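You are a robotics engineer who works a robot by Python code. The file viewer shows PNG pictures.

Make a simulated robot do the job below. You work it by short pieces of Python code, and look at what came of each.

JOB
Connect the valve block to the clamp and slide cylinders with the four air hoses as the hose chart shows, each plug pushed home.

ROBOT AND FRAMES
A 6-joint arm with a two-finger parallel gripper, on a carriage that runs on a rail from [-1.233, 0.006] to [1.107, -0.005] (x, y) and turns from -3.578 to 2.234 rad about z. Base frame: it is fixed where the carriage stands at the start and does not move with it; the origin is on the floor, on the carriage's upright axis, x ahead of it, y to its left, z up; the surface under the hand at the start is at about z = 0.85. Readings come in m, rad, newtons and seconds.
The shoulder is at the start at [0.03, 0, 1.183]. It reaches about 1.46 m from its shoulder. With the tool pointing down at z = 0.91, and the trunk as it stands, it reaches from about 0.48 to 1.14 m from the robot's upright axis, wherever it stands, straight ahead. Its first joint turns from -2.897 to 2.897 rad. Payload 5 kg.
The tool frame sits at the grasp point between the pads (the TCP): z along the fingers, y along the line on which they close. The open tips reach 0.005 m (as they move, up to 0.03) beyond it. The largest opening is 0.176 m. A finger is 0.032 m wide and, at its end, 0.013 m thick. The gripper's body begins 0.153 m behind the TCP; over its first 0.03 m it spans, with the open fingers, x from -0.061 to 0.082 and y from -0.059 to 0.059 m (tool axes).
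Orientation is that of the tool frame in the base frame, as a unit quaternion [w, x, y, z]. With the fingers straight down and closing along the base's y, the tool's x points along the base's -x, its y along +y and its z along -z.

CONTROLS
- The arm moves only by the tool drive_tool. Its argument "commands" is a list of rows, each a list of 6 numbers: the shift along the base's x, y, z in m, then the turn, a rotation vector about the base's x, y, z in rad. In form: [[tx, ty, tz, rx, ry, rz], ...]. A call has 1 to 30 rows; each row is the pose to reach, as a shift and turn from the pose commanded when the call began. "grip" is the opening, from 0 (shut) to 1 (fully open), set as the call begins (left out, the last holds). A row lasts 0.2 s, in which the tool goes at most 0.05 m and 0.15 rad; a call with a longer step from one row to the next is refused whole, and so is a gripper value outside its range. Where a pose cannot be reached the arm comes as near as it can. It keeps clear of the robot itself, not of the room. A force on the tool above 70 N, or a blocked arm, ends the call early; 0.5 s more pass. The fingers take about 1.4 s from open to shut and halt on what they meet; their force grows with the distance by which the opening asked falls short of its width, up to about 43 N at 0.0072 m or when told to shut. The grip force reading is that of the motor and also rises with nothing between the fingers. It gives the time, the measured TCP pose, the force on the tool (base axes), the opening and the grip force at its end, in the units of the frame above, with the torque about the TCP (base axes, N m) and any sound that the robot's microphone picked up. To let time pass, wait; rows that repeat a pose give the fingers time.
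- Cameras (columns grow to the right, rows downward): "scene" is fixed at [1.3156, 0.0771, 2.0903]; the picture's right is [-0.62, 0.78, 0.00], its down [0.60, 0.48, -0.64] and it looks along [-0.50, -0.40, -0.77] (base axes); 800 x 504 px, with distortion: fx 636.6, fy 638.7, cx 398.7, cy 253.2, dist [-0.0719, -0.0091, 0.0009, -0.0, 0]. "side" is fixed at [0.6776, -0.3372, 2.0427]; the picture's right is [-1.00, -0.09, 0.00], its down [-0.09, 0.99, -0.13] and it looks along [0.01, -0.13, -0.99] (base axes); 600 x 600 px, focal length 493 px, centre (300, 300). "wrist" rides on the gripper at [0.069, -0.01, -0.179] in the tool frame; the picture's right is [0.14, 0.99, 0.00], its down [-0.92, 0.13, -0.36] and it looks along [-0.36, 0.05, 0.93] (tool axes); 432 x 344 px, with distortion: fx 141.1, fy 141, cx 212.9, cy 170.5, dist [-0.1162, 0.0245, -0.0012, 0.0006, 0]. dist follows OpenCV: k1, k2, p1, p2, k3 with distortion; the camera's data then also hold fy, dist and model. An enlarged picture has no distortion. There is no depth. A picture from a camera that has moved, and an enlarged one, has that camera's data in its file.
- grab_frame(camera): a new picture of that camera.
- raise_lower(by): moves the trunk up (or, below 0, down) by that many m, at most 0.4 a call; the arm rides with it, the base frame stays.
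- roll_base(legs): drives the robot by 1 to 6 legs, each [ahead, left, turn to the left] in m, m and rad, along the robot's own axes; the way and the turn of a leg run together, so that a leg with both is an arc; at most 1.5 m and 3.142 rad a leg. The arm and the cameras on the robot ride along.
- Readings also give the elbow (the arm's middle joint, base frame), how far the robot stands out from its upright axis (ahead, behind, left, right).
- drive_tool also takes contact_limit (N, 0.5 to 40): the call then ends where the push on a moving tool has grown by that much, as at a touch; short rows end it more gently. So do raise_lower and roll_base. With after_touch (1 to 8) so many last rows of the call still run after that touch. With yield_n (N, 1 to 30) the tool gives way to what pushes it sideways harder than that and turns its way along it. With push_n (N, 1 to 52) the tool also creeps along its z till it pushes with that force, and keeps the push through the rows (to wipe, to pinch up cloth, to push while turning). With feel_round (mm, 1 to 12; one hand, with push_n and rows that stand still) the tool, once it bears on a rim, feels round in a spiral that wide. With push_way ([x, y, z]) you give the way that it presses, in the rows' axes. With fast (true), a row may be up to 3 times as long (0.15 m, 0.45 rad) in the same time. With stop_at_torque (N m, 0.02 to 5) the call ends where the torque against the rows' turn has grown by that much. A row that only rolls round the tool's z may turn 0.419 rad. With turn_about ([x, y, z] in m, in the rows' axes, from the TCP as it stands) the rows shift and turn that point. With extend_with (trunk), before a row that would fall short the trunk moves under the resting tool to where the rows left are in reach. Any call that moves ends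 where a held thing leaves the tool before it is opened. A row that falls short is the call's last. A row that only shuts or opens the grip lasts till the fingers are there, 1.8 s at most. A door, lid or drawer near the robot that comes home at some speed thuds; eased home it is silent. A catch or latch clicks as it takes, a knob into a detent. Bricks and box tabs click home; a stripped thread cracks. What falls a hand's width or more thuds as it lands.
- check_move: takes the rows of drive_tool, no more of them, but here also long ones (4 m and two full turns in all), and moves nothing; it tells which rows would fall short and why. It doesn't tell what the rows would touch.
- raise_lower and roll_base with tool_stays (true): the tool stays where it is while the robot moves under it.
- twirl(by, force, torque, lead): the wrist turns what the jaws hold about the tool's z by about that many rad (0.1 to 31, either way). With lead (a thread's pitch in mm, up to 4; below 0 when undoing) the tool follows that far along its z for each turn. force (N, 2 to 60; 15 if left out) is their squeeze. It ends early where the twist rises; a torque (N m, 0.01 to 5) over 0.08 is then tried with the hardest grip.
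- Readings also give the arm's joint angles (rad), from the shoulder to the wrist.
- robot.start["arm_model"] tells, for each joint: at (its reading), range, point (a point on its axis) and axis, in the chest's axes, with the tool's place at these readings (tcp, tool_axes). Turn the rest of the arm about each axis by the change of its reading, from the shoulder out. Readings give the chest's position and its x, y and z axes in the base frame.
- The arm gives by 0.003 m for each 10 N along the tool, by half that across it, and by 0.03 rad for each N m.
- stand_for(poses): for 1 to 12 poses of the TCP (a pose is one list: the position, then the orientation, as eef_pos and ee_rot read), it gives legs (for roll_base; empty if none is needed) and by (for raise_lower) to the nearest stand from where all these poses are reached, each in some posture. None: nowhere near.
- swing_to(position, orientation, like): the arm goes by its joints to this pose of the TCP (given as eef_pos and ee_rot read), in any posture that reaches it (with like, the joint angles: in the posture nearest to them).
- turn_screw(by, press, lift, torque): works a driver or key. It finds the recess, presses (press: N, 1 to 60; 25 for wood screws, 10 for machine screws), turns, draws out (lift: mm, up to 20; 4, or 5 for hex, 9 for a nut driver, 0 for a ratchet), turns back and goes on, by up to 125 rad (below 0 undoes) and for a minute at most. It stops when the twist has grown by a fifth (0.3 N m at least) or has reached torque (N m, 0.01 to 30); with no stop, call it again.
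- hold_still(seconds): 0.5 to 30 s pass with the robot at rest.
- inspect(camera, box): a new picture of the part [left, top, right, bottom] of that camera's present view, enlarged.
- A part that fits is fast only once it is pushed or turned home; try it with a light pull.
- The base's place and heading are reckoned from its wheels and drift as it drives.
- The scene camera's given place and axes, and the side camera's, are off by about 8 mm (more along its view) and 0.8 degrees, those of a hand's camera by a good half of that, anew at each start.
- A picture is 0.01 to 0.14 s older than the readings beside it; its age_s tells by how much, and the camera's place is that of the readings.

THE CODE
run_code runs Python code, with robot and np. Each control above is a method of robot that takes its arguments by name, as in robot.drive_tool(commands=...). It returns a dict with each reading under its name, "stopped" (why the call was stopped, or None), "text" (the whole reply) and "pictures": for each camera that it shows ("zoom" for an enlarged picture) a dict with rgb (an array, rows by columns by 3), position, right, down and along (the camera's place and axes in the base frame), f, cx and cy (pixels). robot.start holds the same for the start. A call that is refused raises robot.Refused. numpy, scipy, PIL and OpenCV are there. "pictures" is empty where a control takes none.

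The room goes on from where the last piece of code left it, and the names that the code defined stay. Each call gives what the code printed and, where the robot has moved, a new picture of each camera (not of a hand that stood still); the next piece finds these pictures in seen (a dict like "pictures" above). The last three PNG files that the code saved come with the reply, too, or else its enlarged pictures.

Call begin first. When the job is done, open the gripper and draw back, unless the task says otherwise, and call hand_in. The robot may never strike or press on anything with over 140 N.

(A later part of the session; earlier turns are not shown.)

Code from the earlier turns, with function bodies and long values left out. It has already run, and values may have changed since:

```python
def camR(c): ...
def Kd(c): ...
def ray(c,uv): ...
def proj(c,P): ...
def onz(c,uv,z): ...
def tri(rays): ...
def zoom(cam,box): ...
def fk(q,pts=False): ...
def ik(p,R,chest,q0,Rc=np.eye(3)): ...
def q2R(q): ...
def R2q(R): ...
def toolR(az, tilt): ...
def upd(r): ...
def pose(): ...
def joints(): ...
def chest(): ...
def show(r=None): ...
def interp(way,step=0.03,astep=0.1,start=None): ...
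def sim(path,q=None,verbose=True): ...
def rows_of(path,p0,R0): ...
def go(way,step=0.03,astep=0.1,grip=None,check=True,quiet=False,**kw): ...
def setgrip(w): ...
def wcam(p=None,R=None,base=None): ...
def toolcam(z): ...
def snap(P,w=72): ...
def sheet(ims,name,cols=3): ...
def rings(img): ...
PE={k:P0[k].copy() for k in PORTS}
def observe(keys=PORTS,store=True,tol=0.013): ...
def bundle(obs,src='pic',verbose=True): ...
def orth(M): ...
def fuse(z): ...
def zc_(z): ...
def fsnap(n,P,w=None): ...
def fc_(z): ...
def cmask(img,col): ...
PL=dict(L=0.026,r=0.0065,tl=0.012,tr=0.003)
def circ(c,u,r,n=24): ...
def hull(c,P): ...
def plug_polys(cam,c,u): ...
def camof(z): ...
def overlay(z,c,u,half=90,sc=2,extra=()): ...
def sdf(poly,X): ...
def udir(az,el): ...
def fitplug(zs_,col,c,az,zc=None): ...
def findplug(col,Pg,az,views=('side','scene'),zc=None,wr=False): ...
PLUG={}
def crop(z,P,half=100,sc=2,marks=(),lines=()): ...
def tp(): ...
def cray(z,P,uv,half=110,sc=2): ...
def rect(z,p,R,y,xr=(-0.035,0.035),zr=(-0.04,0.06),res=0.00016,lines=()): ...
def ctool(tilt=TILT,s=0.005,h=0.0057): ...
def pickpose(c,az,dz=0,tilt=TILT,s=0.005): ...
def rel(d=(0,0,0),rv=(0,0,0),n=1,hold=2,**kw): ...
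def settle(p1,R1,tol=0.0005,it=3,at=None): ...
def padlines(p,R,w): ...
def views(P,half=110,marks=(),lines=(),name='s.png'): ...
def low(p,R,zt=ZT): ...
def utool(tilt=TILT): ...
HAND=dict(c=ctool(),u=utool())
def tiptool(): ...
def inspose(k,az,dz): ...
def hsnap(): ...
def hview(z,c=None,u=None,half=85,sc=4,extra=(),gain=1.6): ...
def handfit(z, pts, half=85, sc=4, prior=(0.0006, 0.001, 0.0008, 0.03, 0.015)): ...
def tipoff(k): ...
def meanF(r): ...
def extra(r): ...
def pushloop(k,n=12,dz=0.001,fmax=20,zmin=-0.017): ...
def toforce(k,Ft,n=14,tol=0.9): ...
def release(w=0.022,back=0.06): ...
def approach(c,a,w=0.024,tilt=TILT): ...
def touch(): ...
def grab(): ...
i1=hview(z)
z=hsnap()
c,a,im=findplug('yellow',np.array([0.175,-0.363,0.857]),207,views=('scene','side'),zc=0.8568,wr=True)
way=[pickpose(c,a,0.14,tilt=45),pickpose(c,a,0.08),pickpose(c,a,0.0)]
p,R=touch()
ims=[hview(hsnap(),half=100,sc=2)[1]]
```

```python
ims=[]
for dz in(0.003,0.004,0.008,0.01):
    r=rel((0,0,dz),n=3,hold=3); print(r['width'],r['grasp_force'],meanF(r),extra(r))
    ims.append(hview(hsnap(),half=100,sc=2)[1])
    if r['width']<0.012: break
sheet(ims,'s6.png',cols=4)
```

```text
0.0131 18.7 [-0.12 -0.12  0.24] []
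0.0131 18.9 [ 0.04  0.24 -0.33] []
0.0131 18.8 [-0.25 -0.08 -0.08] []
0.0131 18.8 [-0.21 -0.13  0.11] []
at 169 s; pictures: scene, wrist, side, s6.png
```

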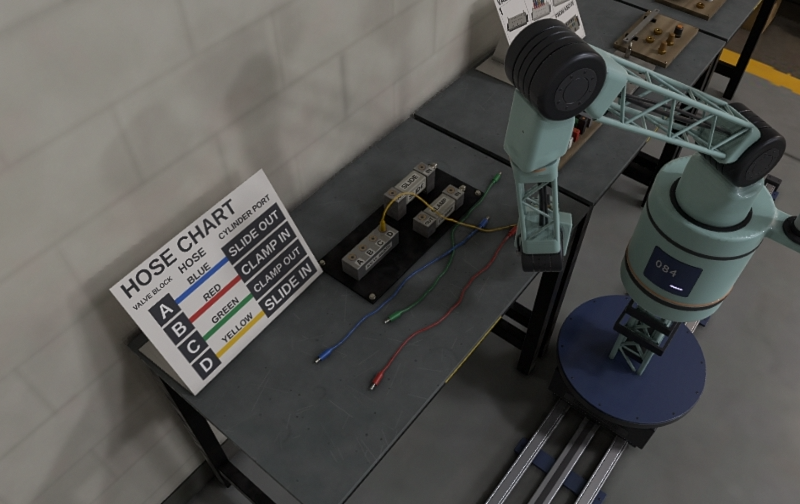

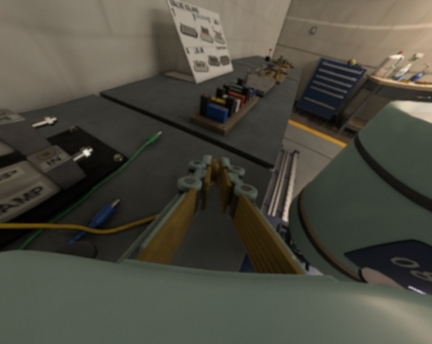

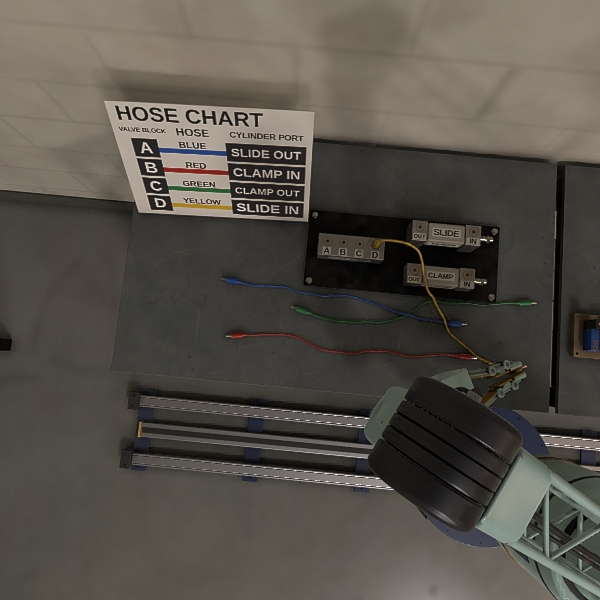

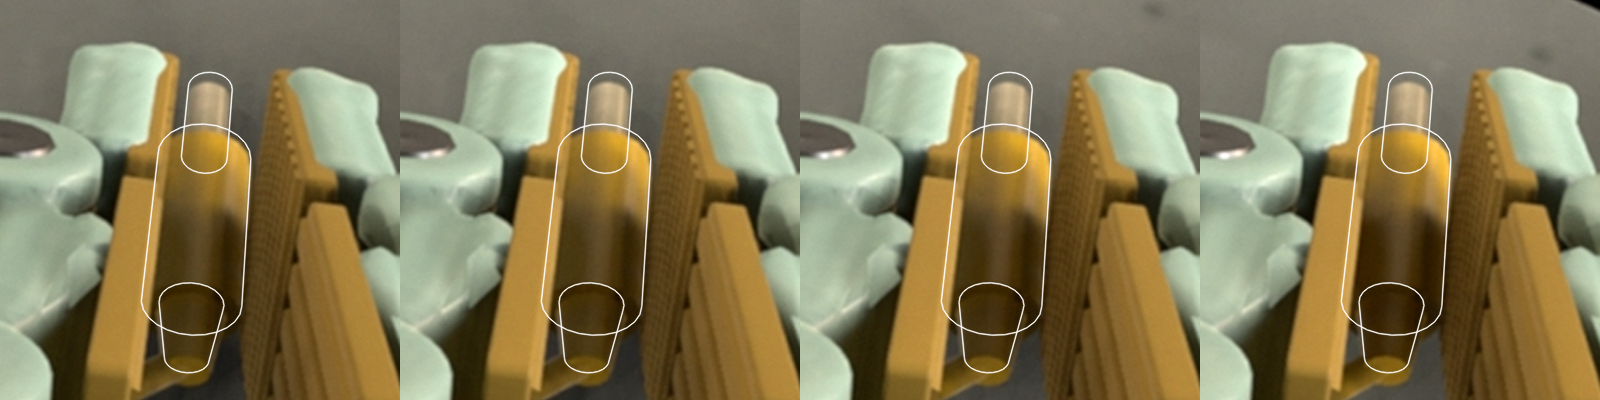

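```python
way=[([0.23,-0.42,1.0],toolR(197,50)),([0.22,-0.56,1.07],toolR(187,15)),([0.24,-0.72,1.07],toolR(180,-10))]
sim(interp(way)); go(way,step=0.015,astep=0.06); rel(hold=3)
z=hsnap(); sheet([hview(z,half=100,sc=2)[1],zoom('scene',[330,100,530,260])['rgb']],'s7.png')
```

```text
sim n 18 err 0.0 jump 0.14 end [ 1.36  0.56  0.    1.83  0.26  0.73 -1.55] min|j6| 0.69 lo [ 0.52  0.43  0.    1.83 -1.    0.69 -1.55] hi [1.36 0.89 0.   2.41 0.26 0.98 0.15]
t 176.6 p [0.2398, -0.7187, 1.0671] F [0.3, -0.2, -0.7] M [-0.02, 0.0, -0.03] w 0.0131 gf 19.1 q [1.361, 0.56, 0.0, 1.833, 0.251, 0.733, -1.539]  
   >> joints allow a turn about the tool's z of: [4.538, -1.396]
at 177 s; pictures: scene, wrist, side, s7.png
```

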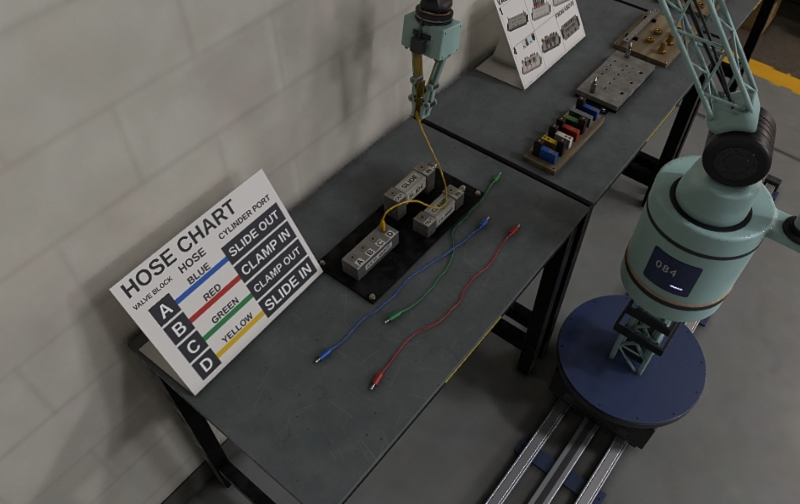

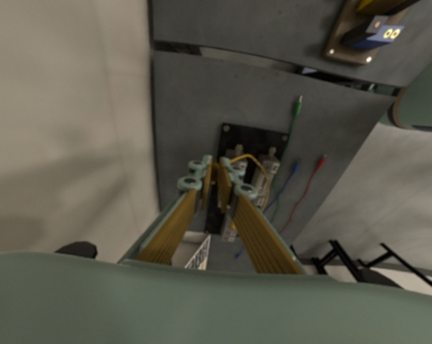

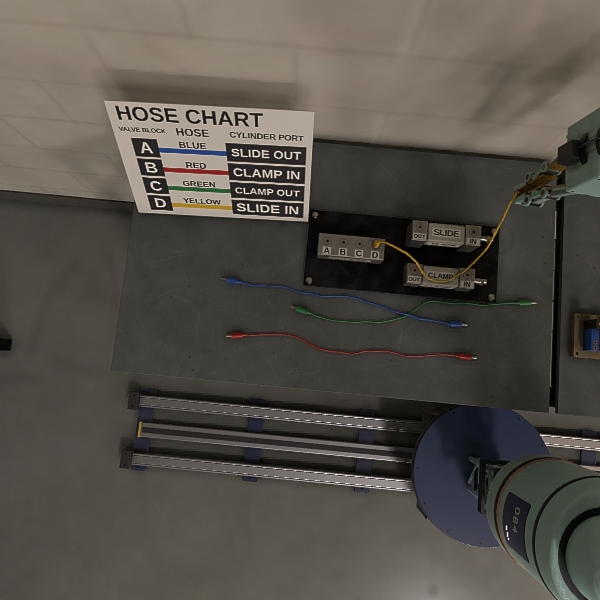

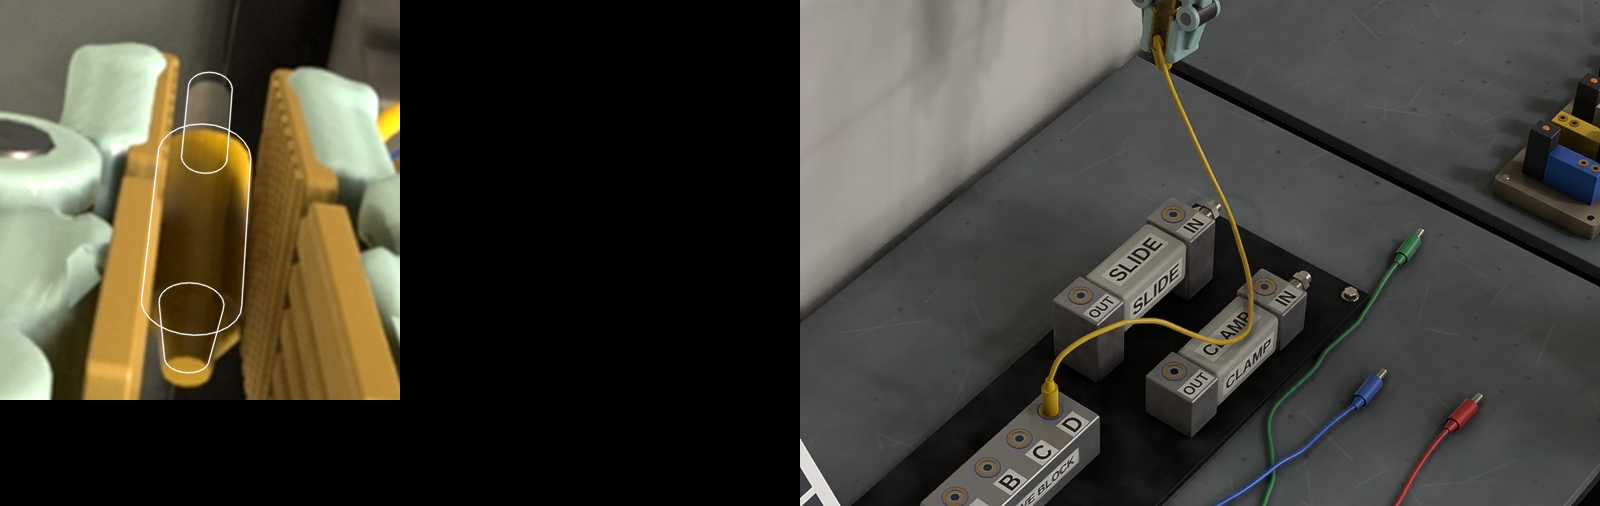

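```python
way=[([0.19,-0.775,1.19],toolR(180,-10))]
sim(interp(way)); go(way,step=0.015,astep=0.06); rel(hold=4)
i1=[zoom('scene',[300,60,540,270])['rgb'],zoom('side',[340,110,590,330])['rgb']]
way=[([0.33,-0.785,1.15],toolR(180,-10)),([0.33,-0.785,1.02],toolR(180,-15))]
sim(interp(way)); go(way,step=0.015,astep=0.06); rel(hold=4)
i2=[zoom('scene',[300,60,540,270])['rgb'],zoom('side',[340,110,590,330])['rgb']]
sheet(i1+i2,'s8.png',cols=2)
```

```text
sim n 5 err 0.0 jump 0.06 end [ 1.44  0.51  0.    1.61  0.21  1.   -1.55] min|j6| 0.78 lo [ 1.38  0.51  0.    1.61  0.21  0.78 -1.55] hi [ 1.44  0.55  0.    1.8   0.24  1.   -1.54]
t 179.9 p [0.1889, -0.7763, 1.1923] F [-0.2, 0.3, -0.3] M [0.05, 0.0, 0.0] w 0.0131 gf 18.8 q [1.445, 0.515, 0.0, 1.606, 0.216, 1.012, -1.562]  
   >> joints allow a turn about the tool's z of: [4.538, -1.396]
sim n 10 err 0.0 jump 0.05 end [ 1.3   0.7   0.    1.67  0.38  0.73 -1.59] min|j6| 0.73 lo [ 1.27  0.53  0.    1.55  0.2   0.73 -1.59] hi [ 1.41  0.7   0.    1.67  0.38  1.   -1.39]
t 185.2 p [0.3288, -0.7864, 1.0198] F [0.7, -0.1, -0.2] M [-0.01, 0.02, -0.02] w 0.0131 gf 19.0 q [1.307, 0.703, 0.0, 1.676, 0.386, 0.724, -1.592]  
   >> joints allow a turn about the tool's z of: [4.538, -1.396]
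at 186 s; pictures: scene, wrist, side, s8.png
```

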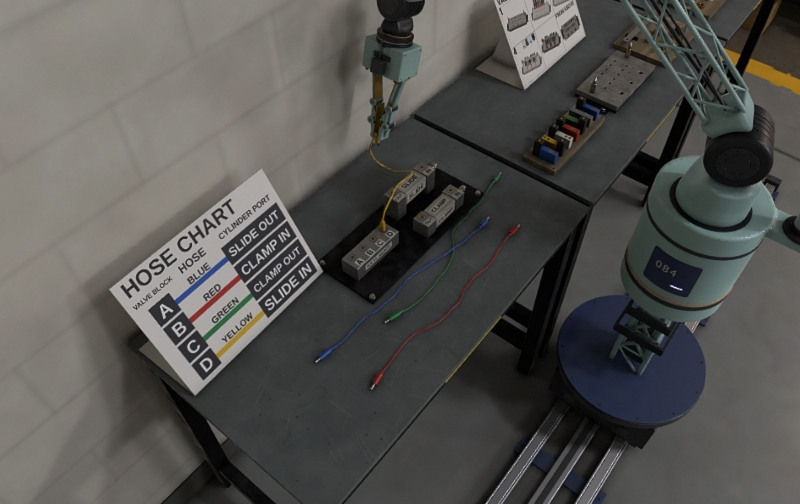

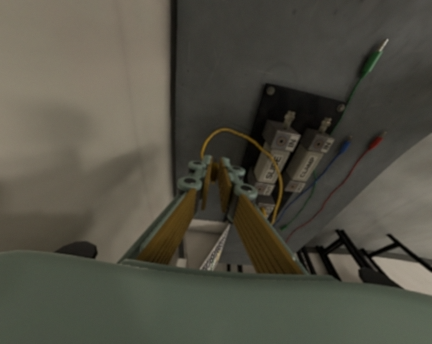

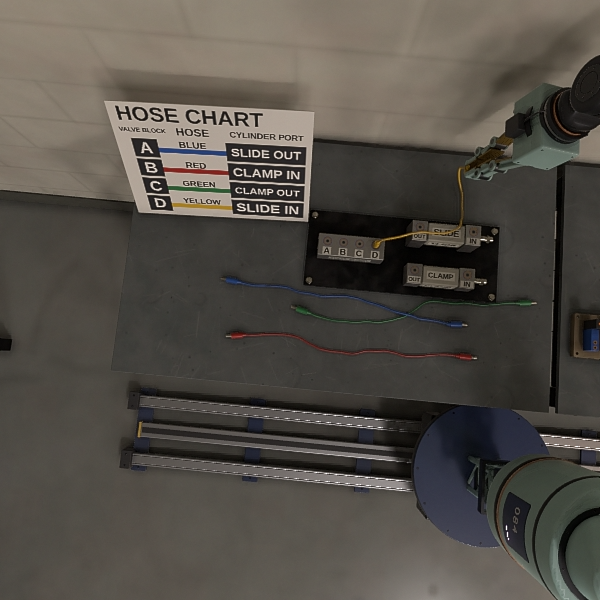

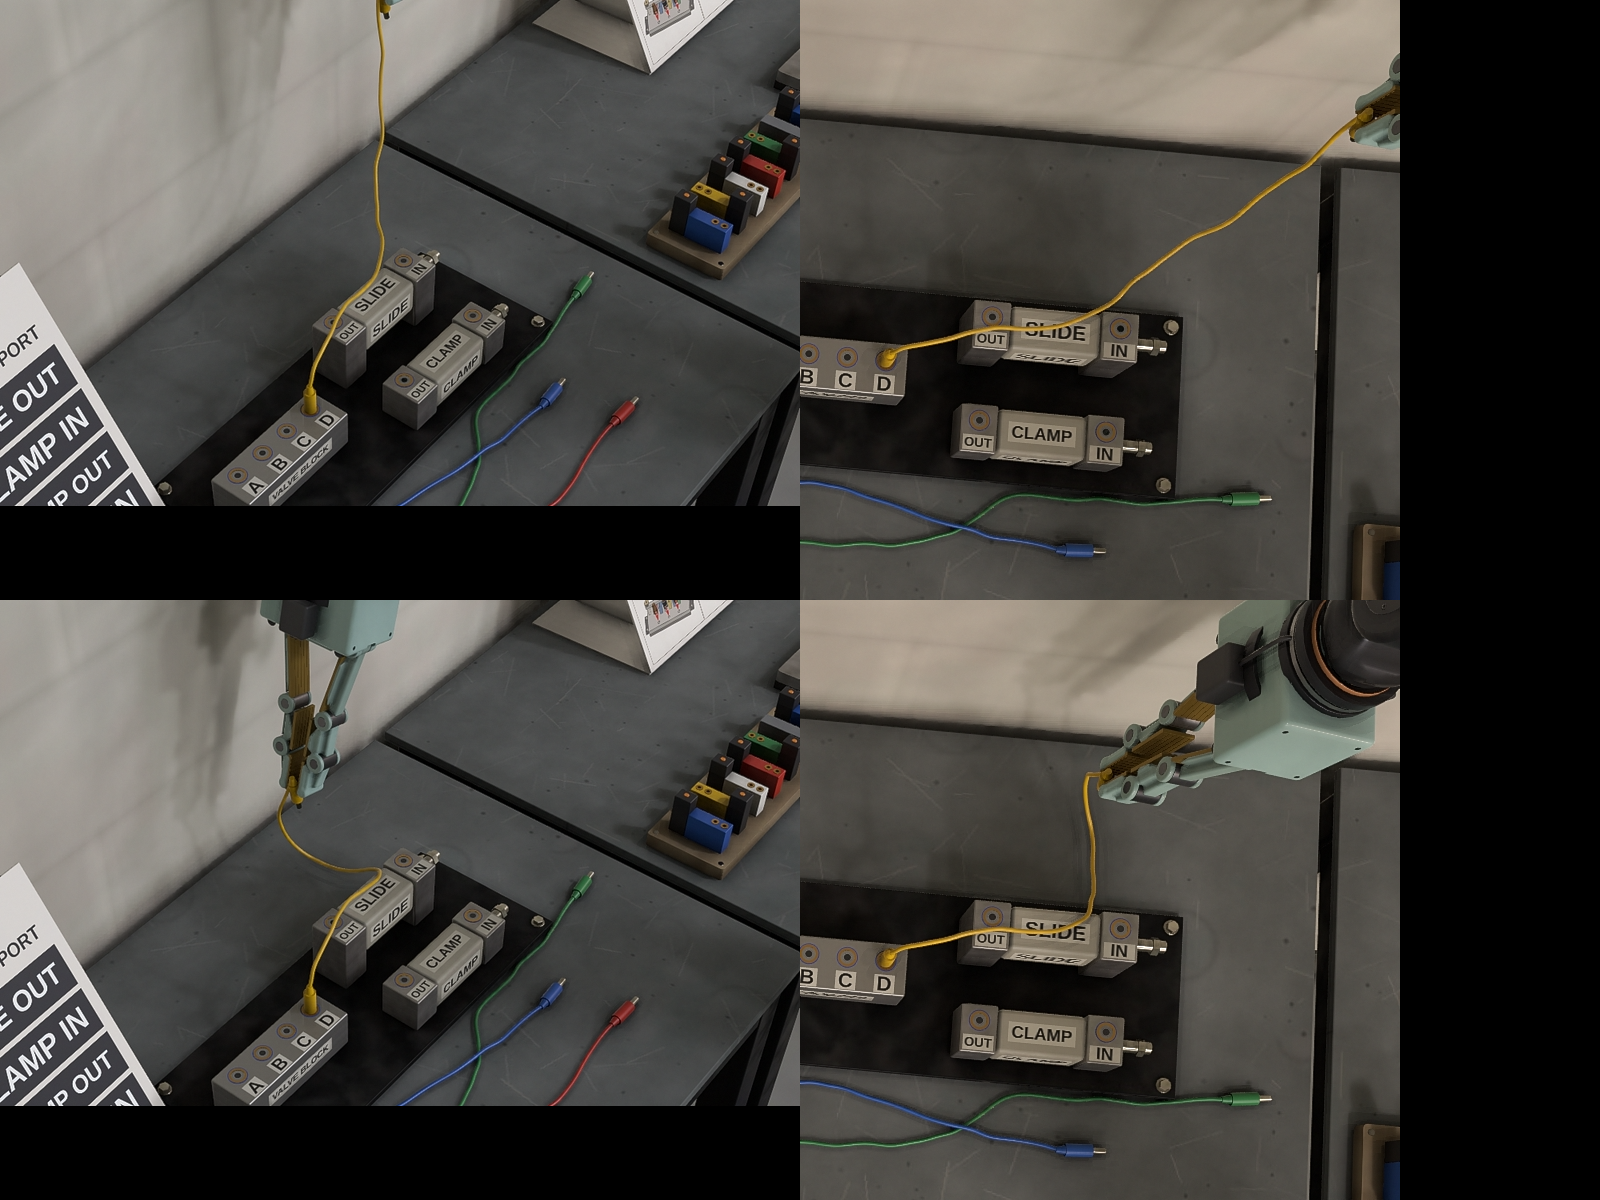

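```python
def look(): return [zoom('scene',[280,70,520,270])['rgb'],zoom('side',[290,120,540,330])['rgb'][40:546]]
way=[([0.36,-0.785,1.29],toolR(180,-10)),([0.52,-0.785,1.29],toolR(180,-10))]
sim(interp(way)); go(way,step=0.015,astep=0.06); rel(hold=4)
i1=look()
way=[([0.52,-0.785,1.05],toolR(180,-15))]
sim(interp(way)); go(way,step=0.015,astep=0.06); rel(hold=4)
sheet(i1+look(),'s9.png',cols=2)
```

```text
sim n 16 err 0.0 jump 0.05 end [ 1.07  0.65  0.    1.14  0.16  1.27 -1.11] min|j6| 0.77 lo [ 1.07  0.53  0.    1.14  0.16  0.77 -1.55] hi [ 1.3   0.68  0.    1.65  0.35  1.27 -1.11]
t 193.4 p [0.5187, -0.7847, 1.2874] F [-1.1, 0.5, -0.7] M [0.0, -0.01, -0.01] w 0.0131 gf 19.7 q [1.065, 0.648, 0.0, 1.141, 0.15, 1.274, -1.107]  
   >> joints allow a turn about the tool's z of: [4.014, -1.92]
sim n 8 err 0.0 jump 0.07 end [ 1.1   0.76  0.    1.46  0.32  0.82 -1.3 ] min|j6| 0.82 lo [ 1.07  0.65  0.    1.2   0.17  0.82 -1.3 ] hi [ 1.1   0.76  0.    1.46  0.32  1.2  -1.12]
t 198.4 p [0.5196, -0.7881, 1.0498] F [-0.3, 0.0, 0.8] M [-0.02, -0.01, -0.03] w 0.0131 gf 19.3 q [1.096, 0.768, 0.0, 1.449, 0.314, 0.831, -1.3]  
   >> joints allow a turn about the tool's z of: [4.189, -1.571]
at 199 s; pictures: scene, wrist, side, s9.png
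```

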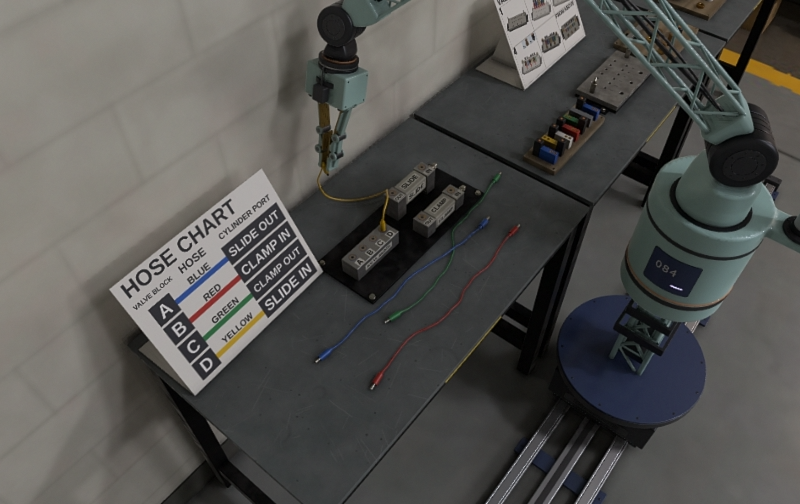

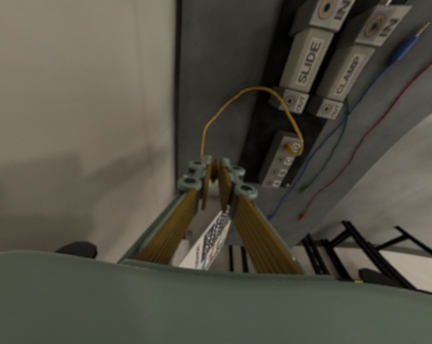

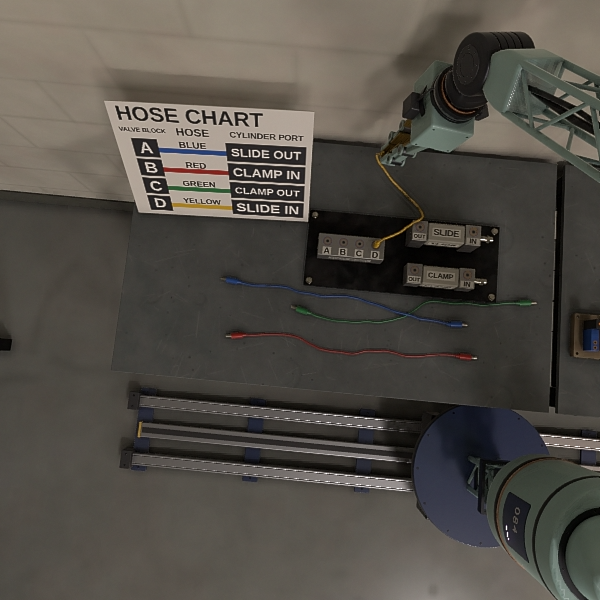

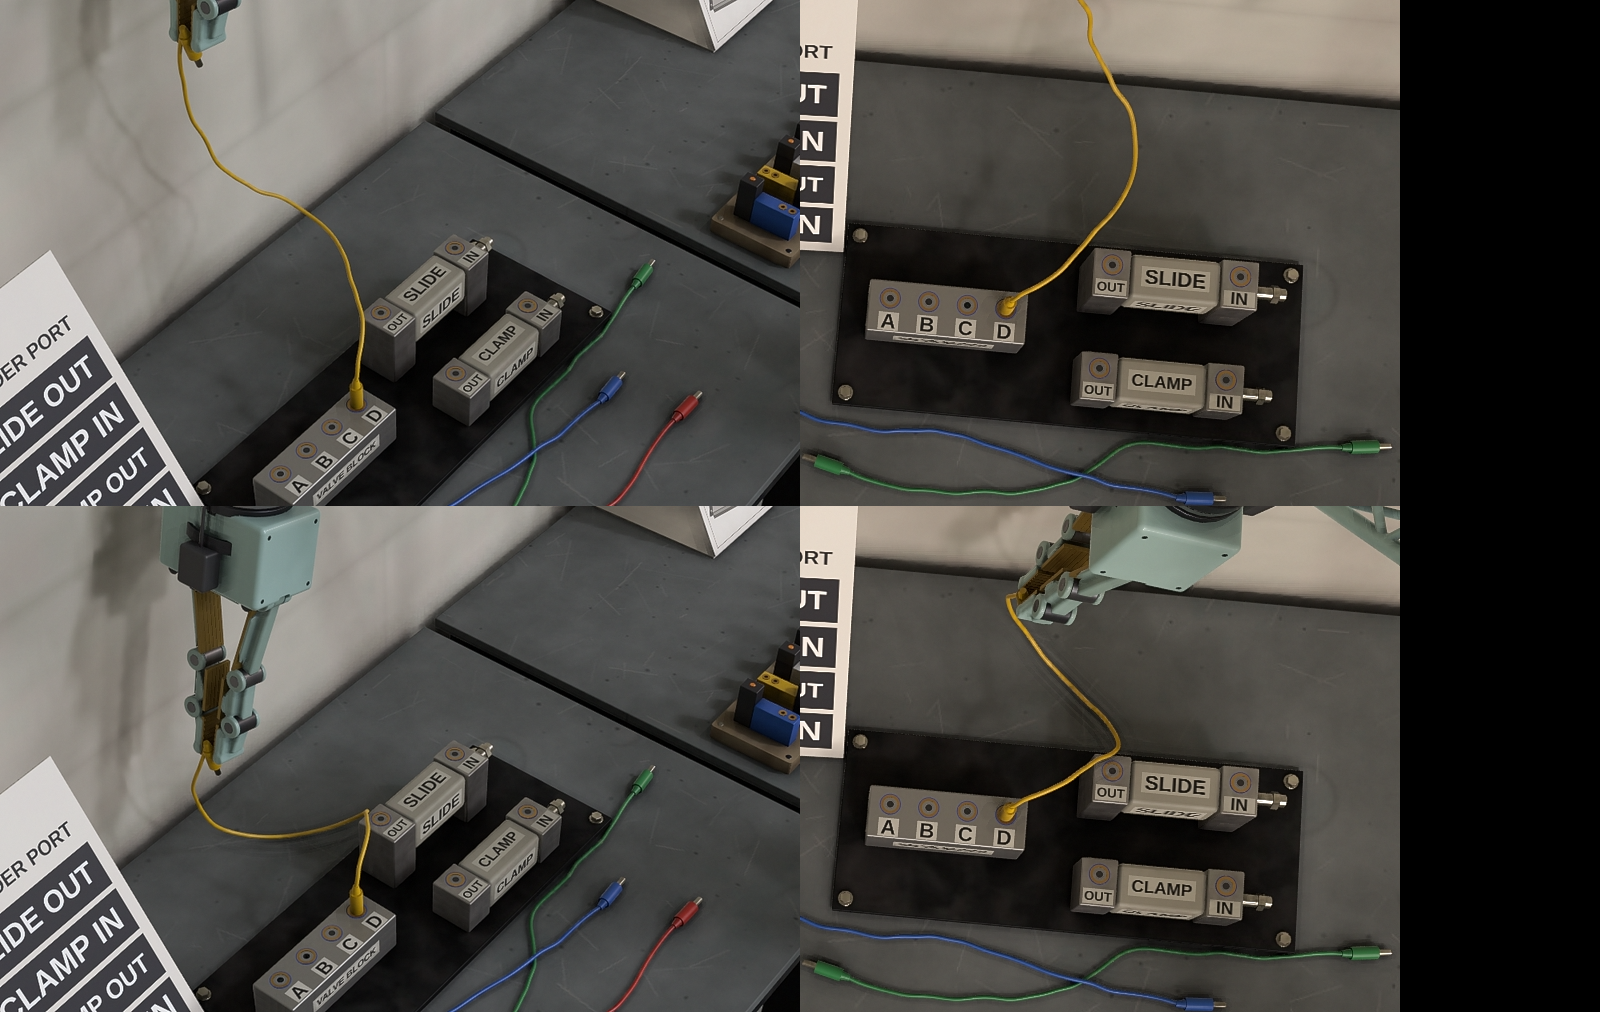

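```python
way=[([0.54,-0.79,0.96],toolR(180,-20)),([0.30,-0.785,0.97],toolR(180,-27))]
sim(interp(way)); go(way,step=0.012,astep=0.06); rel(hold=3)
i1=look()
way=[([0.28,-0.75,1.02],toolR(180,-27)),inspose('SI',180,0.035)]
sim(interp(way)); go(way,step=0.012,astep=0.06); rel(hold=3)
sheet(i1+look(),'s10.png',cols=2)
z=hsnap(); sheet(hview(z),'s11.png')
```

```text
sim n 13 err 0.0 jump 0.07 end [ 1.42  0.76  0.    1.75  0.77  0.7  -2.03] min|j6| 0.66 lo [ 1.1   0.76  0.    1.47  0.36  0.66 -2.03] hi [ 1.42  0.86  0.    1.75  0.77  0.79 -1.34]
t 206.5 p [0.2989, -0.7854, 0.9725] F [-0.3, 0.0, 0.0] M [-0.01, -0.02, -0.01] w 0.0131 gf 18.9 q [1.421, 0.759, 0.0, 1.754, 0.768, 0.703, -2.039]  
   >> joints allow a turn about the tool's z of: [5.061, -0.873]
sim n 6 err 0.0 jump 0.07 end [ 1.42  0.59  0.    2.03  0.86  0.63 -2.16] min|j6| 0.63 lo [ 1.42  0.59  0.    1.78  0.75  0.63 -2.16] hi [ 1.44  0.73  0.    2.03  0.86  0.73 -2.03]
t 210.4 p [0.2793, -0.6648, 1.0139] F [-0.8, 0.7, 0.5] M [0.04, 0.04, 0.02] w 0.0131 gf 19.5 q [1.426, 0.593, 0.0, 2.028, 0.864, 0.637, -2.164]  
   >> joints allow a turn about the tool's z of: [5.061, -0.873]
at 211 s; pictures: scene, wrist, side, s10.png, s11.png
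```

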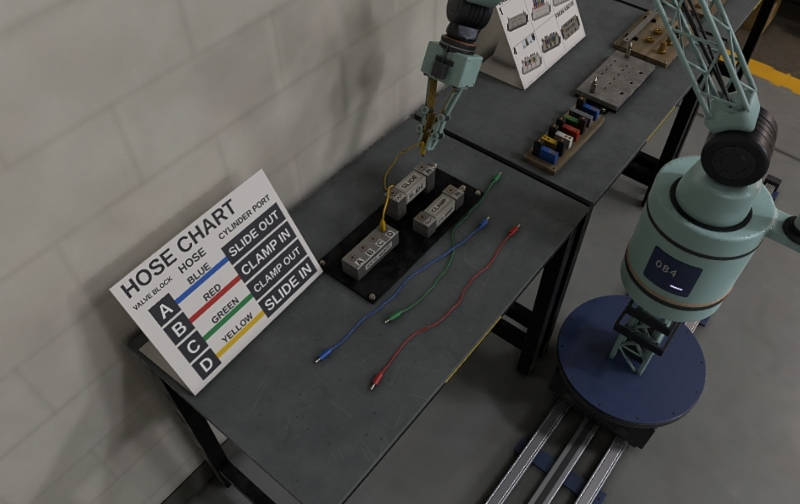

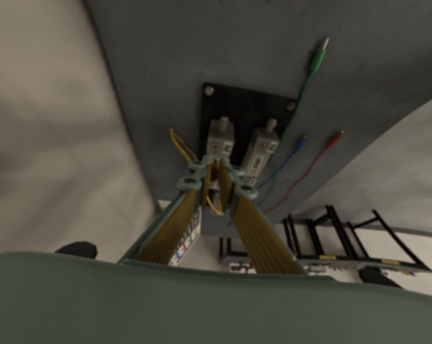

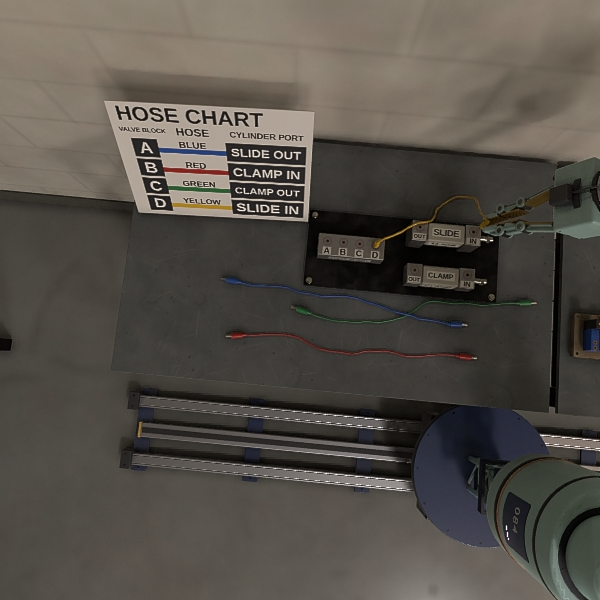

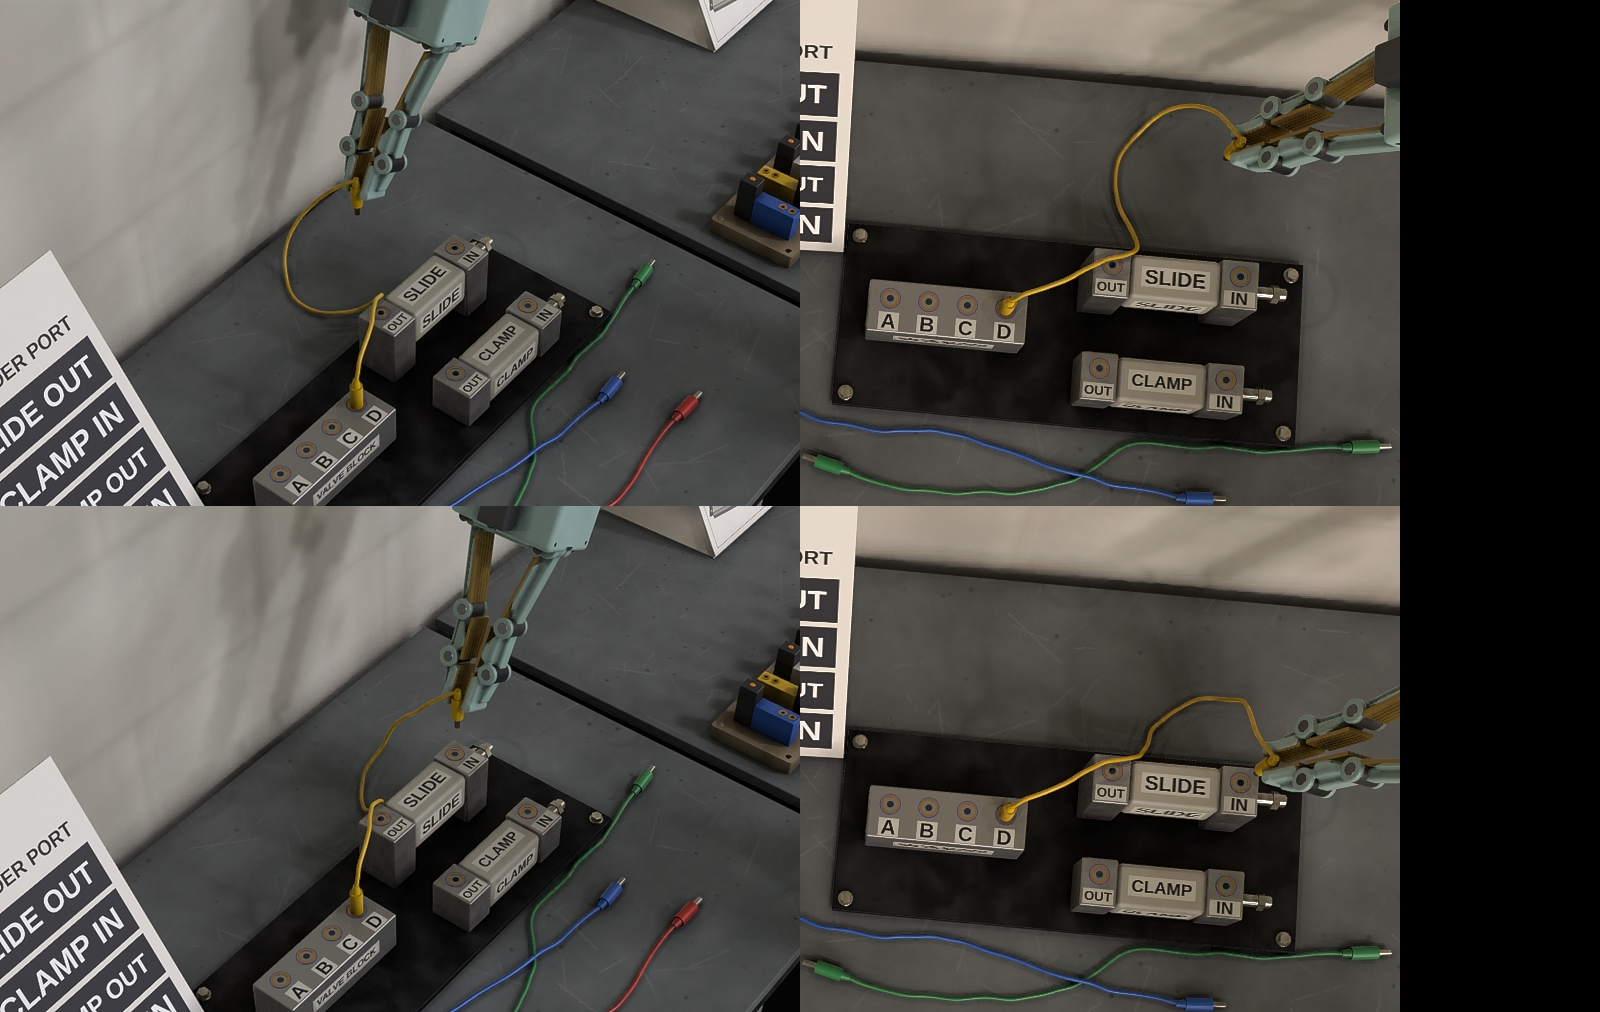

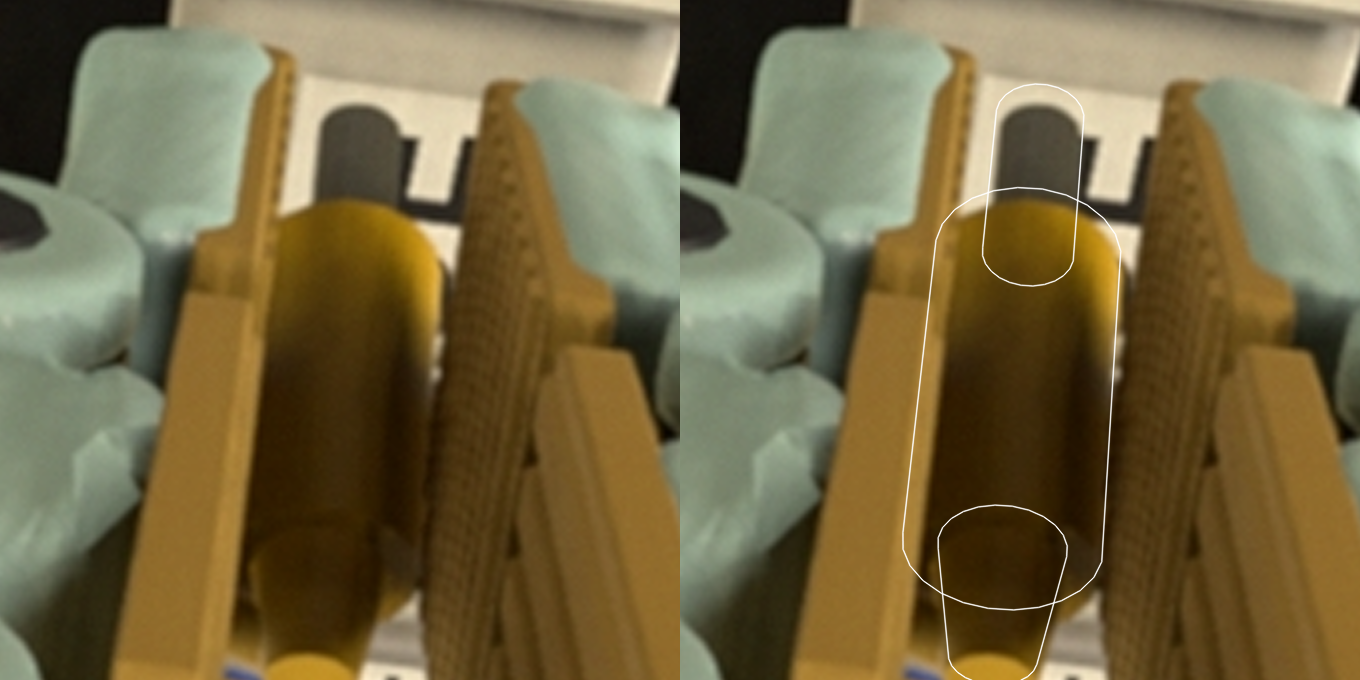

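```python
c_,u_=handfit(z,[(360,105),(None,200),None,(308,655)],prior=(0.0006,0.0015,0.0008,0.02,0.015)); print(c_,u_)
HAND.update(c=c_,u=u_)
def allviews(k,name,half=70,sc=3):
    z=hsnap(); p,R=fuse(z); c=p+R@HAND['c'];u=R@HAND['u']; d=p+R@tiptool()-PE[k]; print('tip-port mm',(d*1000).round(1),'axis',u.round(3))
    ims=[]
    for zz_ in(fsnap('side',c),fsnap('scene',c),z):
        zz_=dict(zz_); zz_['rgb']=np.clip(zz_['rgb']*1.4,0,255).astype(np.uint8)
        ims.append(overlay(zz_,c+0*u,u,half if 'n' in zz_ else int(half*1.5),sc if 'n' in zz_ else sc*2//3,extra=[PE[k]]))
    sheet(ims,name); return d
def hover(k,az,dz=0.005):
    go([inspose(k,az,0.018)],step=0.006,quiet=True,contact_limit=5)
    go([inspose(k,az,dz)],step=0.003,contact_limit=4,quiet=True)
    return settle(*inspose(k,az,dz),at=tiptool(),it=2,tol=0.0007)
hover('SI',180); allviews('SI','s12.png')
```

```text
handfit [-0.     -0.0017 -0.      0.0039  0.0047] [-1.3 -0.1  2.  -0.8  0.1 -0.1 -1.2 -0.   0.2  0.3]
[-0.0087 -0.0002  0.0285] [0.4575 0.0047 0.8892]
settled 2 [-0.9  0.3 -0.1] [-0.005 -0.002  0.005]
tip-port mm [ 0.9 -0.3  5.1] axis [-0.002  0.01  -1.   ]
at 216 s; pictures: scene, wrist, side, s12.png
```

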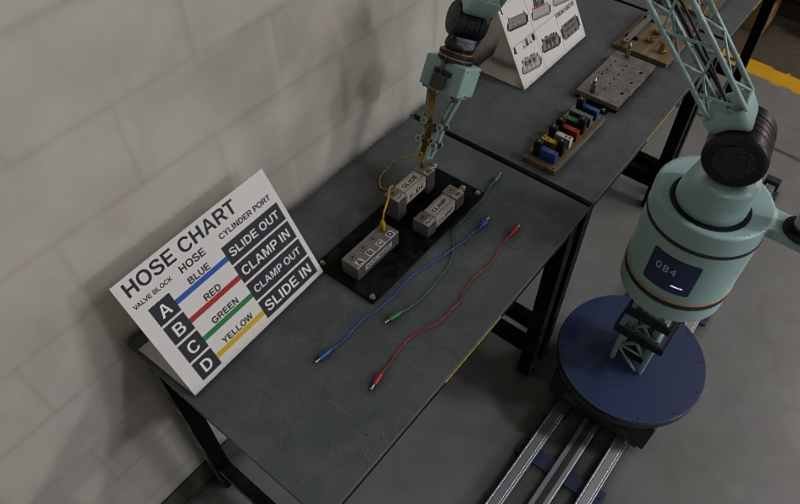

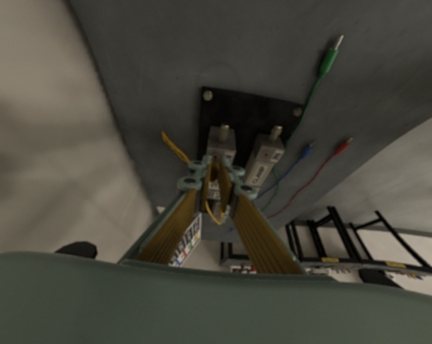

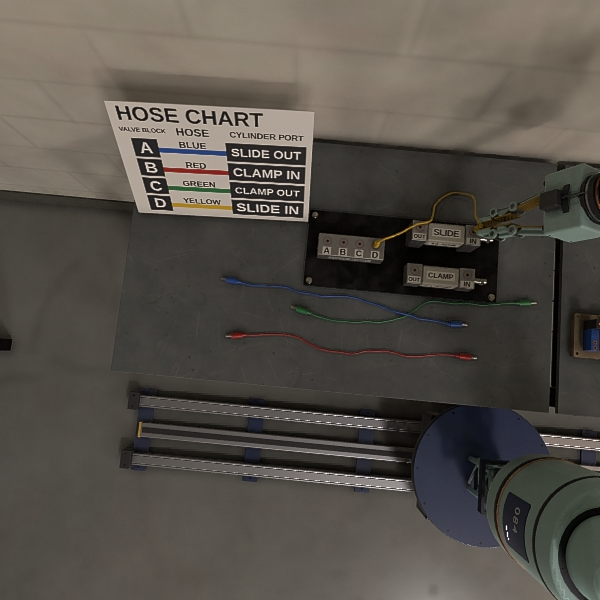

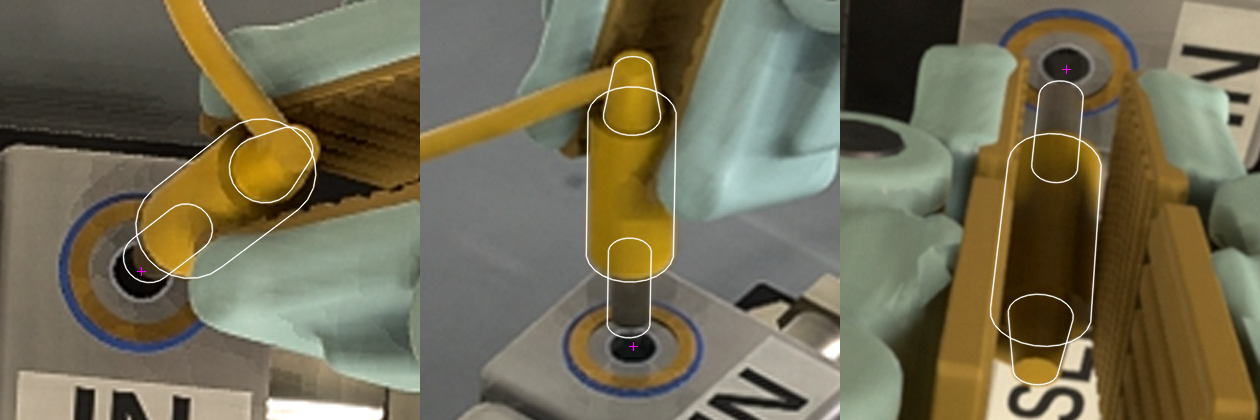

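```python
def insert(k,d,fseat=17,fmax=24,n=34):
    rel((-d[0],-d[1],-0.001),hold=2)
    r=rel((0,0,-0.008),n=8,hold=0,contact_limit=3); r=rel(hold=3); F=meanF(r); snapd=False
    p,R=pose(); print('first',((p+R@tiptool()-PE[k])*1000).round(1),F.round(1))
    for i in range(n):
        lat=np.clip(F[:2]*0.00015,-0.0006,0.0006)
        r=rel((lat[0],lat[1],-0.001),hold=3); F=meanF(r); p,R=pose(); d=p+R@tiptool()-PE[k]; ex=extra(r)
        print(i,(d*1000).round(1),F.round(1),r['width'],ex)
        if any('snap' in e or 'click' in e for e in ex): snapd=True
        if (snapd and F[2]>fseat) or F[2]>fmax or r['stopped'] or d[2]<-0.0165 or r['width']<0.012: break
        if d[2]>-0.004 and F[2]>7: print('on rim?'); break
    return snapd
ok=insert('SI',np.array([0.0008,-0.0003,0])); print(ok); allviews('SI','s13.png')
```

```text
first [-1.2  0.4 -1. ] [1.  0.7 0.8]
0 [-0.5 -0.4 -1.7] [ 1.3 -0.1  2.5] 0.0131 []
1 [ 0.3  0.6 -1.8] [ 1.2 -0.6  3.9] 0.0131 []
2 [-0.7  0.5 -3.5] [ 1.5 -1.1  2.5] 0.0131 []
3 [-0.8  0.5 -3.8] [-0.1 -0.9  2.9] 0.0131 []
4 [-1.9 -0.5 -6.4] [-1.  -1.2  4.1] 0.0131 []
5 [-0.   0.4 -6.3] [ 0.3 -0.4  3.6] 0.0131 []
6 [-1.4  0.9 -7.7] [-0.4  0.4  2.9] 0.0131 []
7 [-1.3  0.9 -7.7] [0.4 0.2 3.7] 0.0131 []
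8 [-0.7 -0.2 -8.6] [-0.7  1.   5.7] 0.0131 []
9 [-0.6  0.6 -8.3] [0.2 0.5 7.7] 0.0131 []
10 [-0.6  0.5 -8.5] [0.9 0.2 8.6] 0.0131 []
11 [  0.3  -0.  -10.7] [-0.5  2.2  9.8] 0.0131 []
12 [  0.3  -0.  -10.9] [ 0.4  0.8 10.7] 0.0131 []
13 [  0.2   0.  -10.9] [ 0.5  0.6 10.8] 0.0131 []
14 [ -0.4   0.  -11.3] [ 1.4  0.4 13.2] 0.0131 []
15 [ -0.4   1.  -13.3] [-0.3 -1.2  9.2] 0.0131 ['heard: snap']
16 [  0.7   0.9 -14.2] [ 1.3  0.  11.9] 0.0131 []
17 [  0.9   1.1 -14.4] [-0.2 -0.7 13.4] 0.0131 []
18 [  0.3  -0.  -15.3] [ 0.1  2.8 17.5] 0.0131 []
True
tip-port mm [  0.3  -0.3 -15.6] axis [ 0.012  0.008 -1.   ]
at 237 s; pictures: scene, wrist, side, s13.png
```

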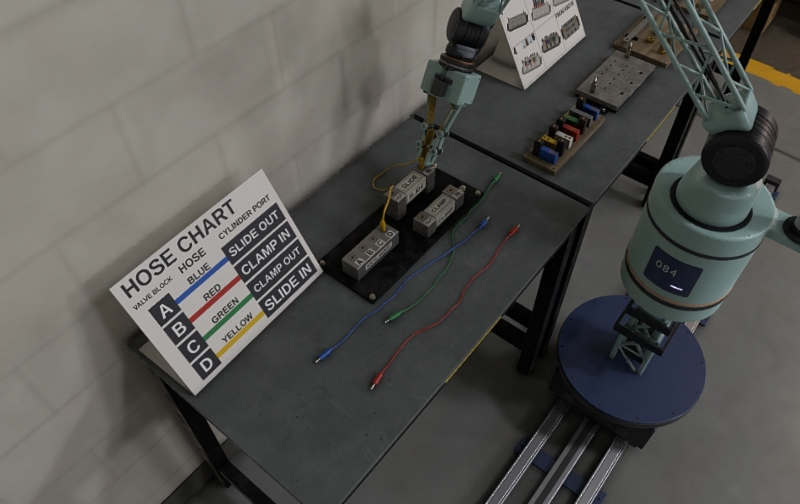

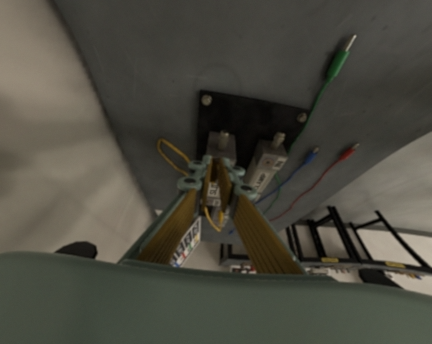

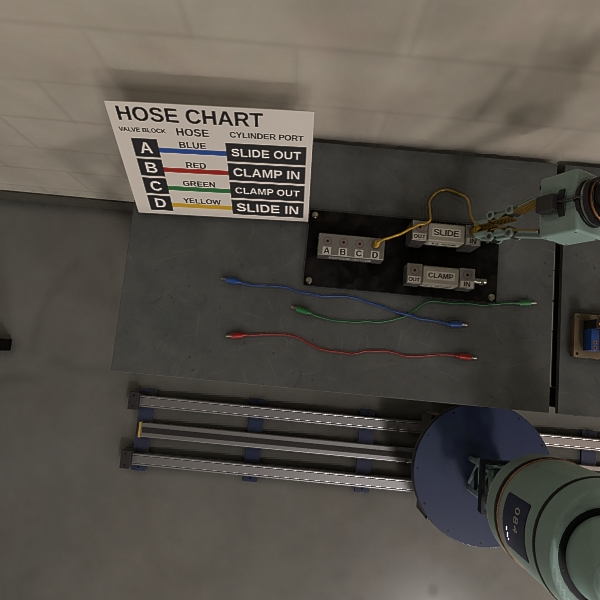

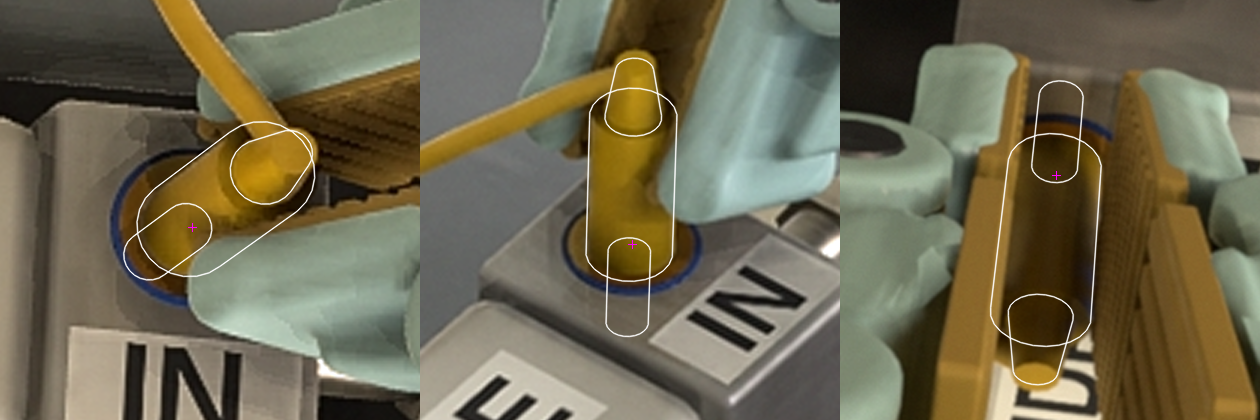

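```python
toforce('SI',-3.0); toforce('SI',2.0)
release()
p,R=pose()
go([(p+[-0.02,0.03,0.10],R),([0.22,-0.52,1.12],toolR(180,0))]); rel(hold=2)
def seatview(k,half=60,sc=3,names=('side','scene')):
    c=PE[k]+[0,0,PL['L']/2]; u=np.array([0,0,-1.]); out=[]
    for n in names:
        z=fsnap(n,c); z['rgb']=np.clip(z['rgb']*1.4,0,255).astype(np.uint8); out.append(overlay(z,c,u,half,sc))
    return out
sheet(seatview('D')+seatview('SI'),'s14.png',cols=4)
c,a,im=findplug('blue',np.array([0.857,-0.5125,0.857]),-6,zc=0.8568); PLUG['b1']=(c,a)
sheet(look(),'s15.png')
```

```text
0 [  0.3   0.2 -15.3] [-1.7  1.4 11. ] []
  1 [  0.1   0.3 -15.3] [1.  0.2 3.5] []
  2 [ -0.9   1.  -15.1] [ 0.6 -3.1  2.7] []
  3 [ -0.8   1.  -15.1] [ 0.5 -0.8  2.6] []
  4 [ -1.    1.1 -15.2] [-1.5 -1.9  0.4] []
  5 [ -0.9   1.1 -15.1] [-1.2 -0.7 -2.7] []
  0 [ -0.8   1.1 -15.1] [-0.7 -0.2 -1.1] []
  1 [ -0.8   1.  -15.1] [0.2 0.1 2.8] []
open 0.0219 [-0.14 -0.03  1.23] []
t 248.1 p [0.2389, -0.6646, 1.0044] F [0.0, -1.0, 0.4] M [0.04, 0.01, 0.05] w 0.0219 gf 0.0 q [1.487, 0.602, 0.0, 2.044, 0.864, 0.644, -2.222]  
   >> joints allow a turn about the tool's z of: [5.236, -0.698]
t 250.4 p [0.2199, -0.5207, 1.1206] F [-0.4, 0.7, 0.1] M [0.03, 0.02, 0.0] w 0.0219 gf 0.1 q [1.216, 0.283, 0.0, 2.189, -0.005, 0.663, -1.215]  
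   >> joints allow a turn about the tool's z of: [4.189, -1.745]
blue [ 0.8575 -0.5137  0.8569] [ 0.9927 -0.1208 -0.0016] az -6.9
at 251 s; pictures: scene, wrist, side, s14.png, s15.png
```

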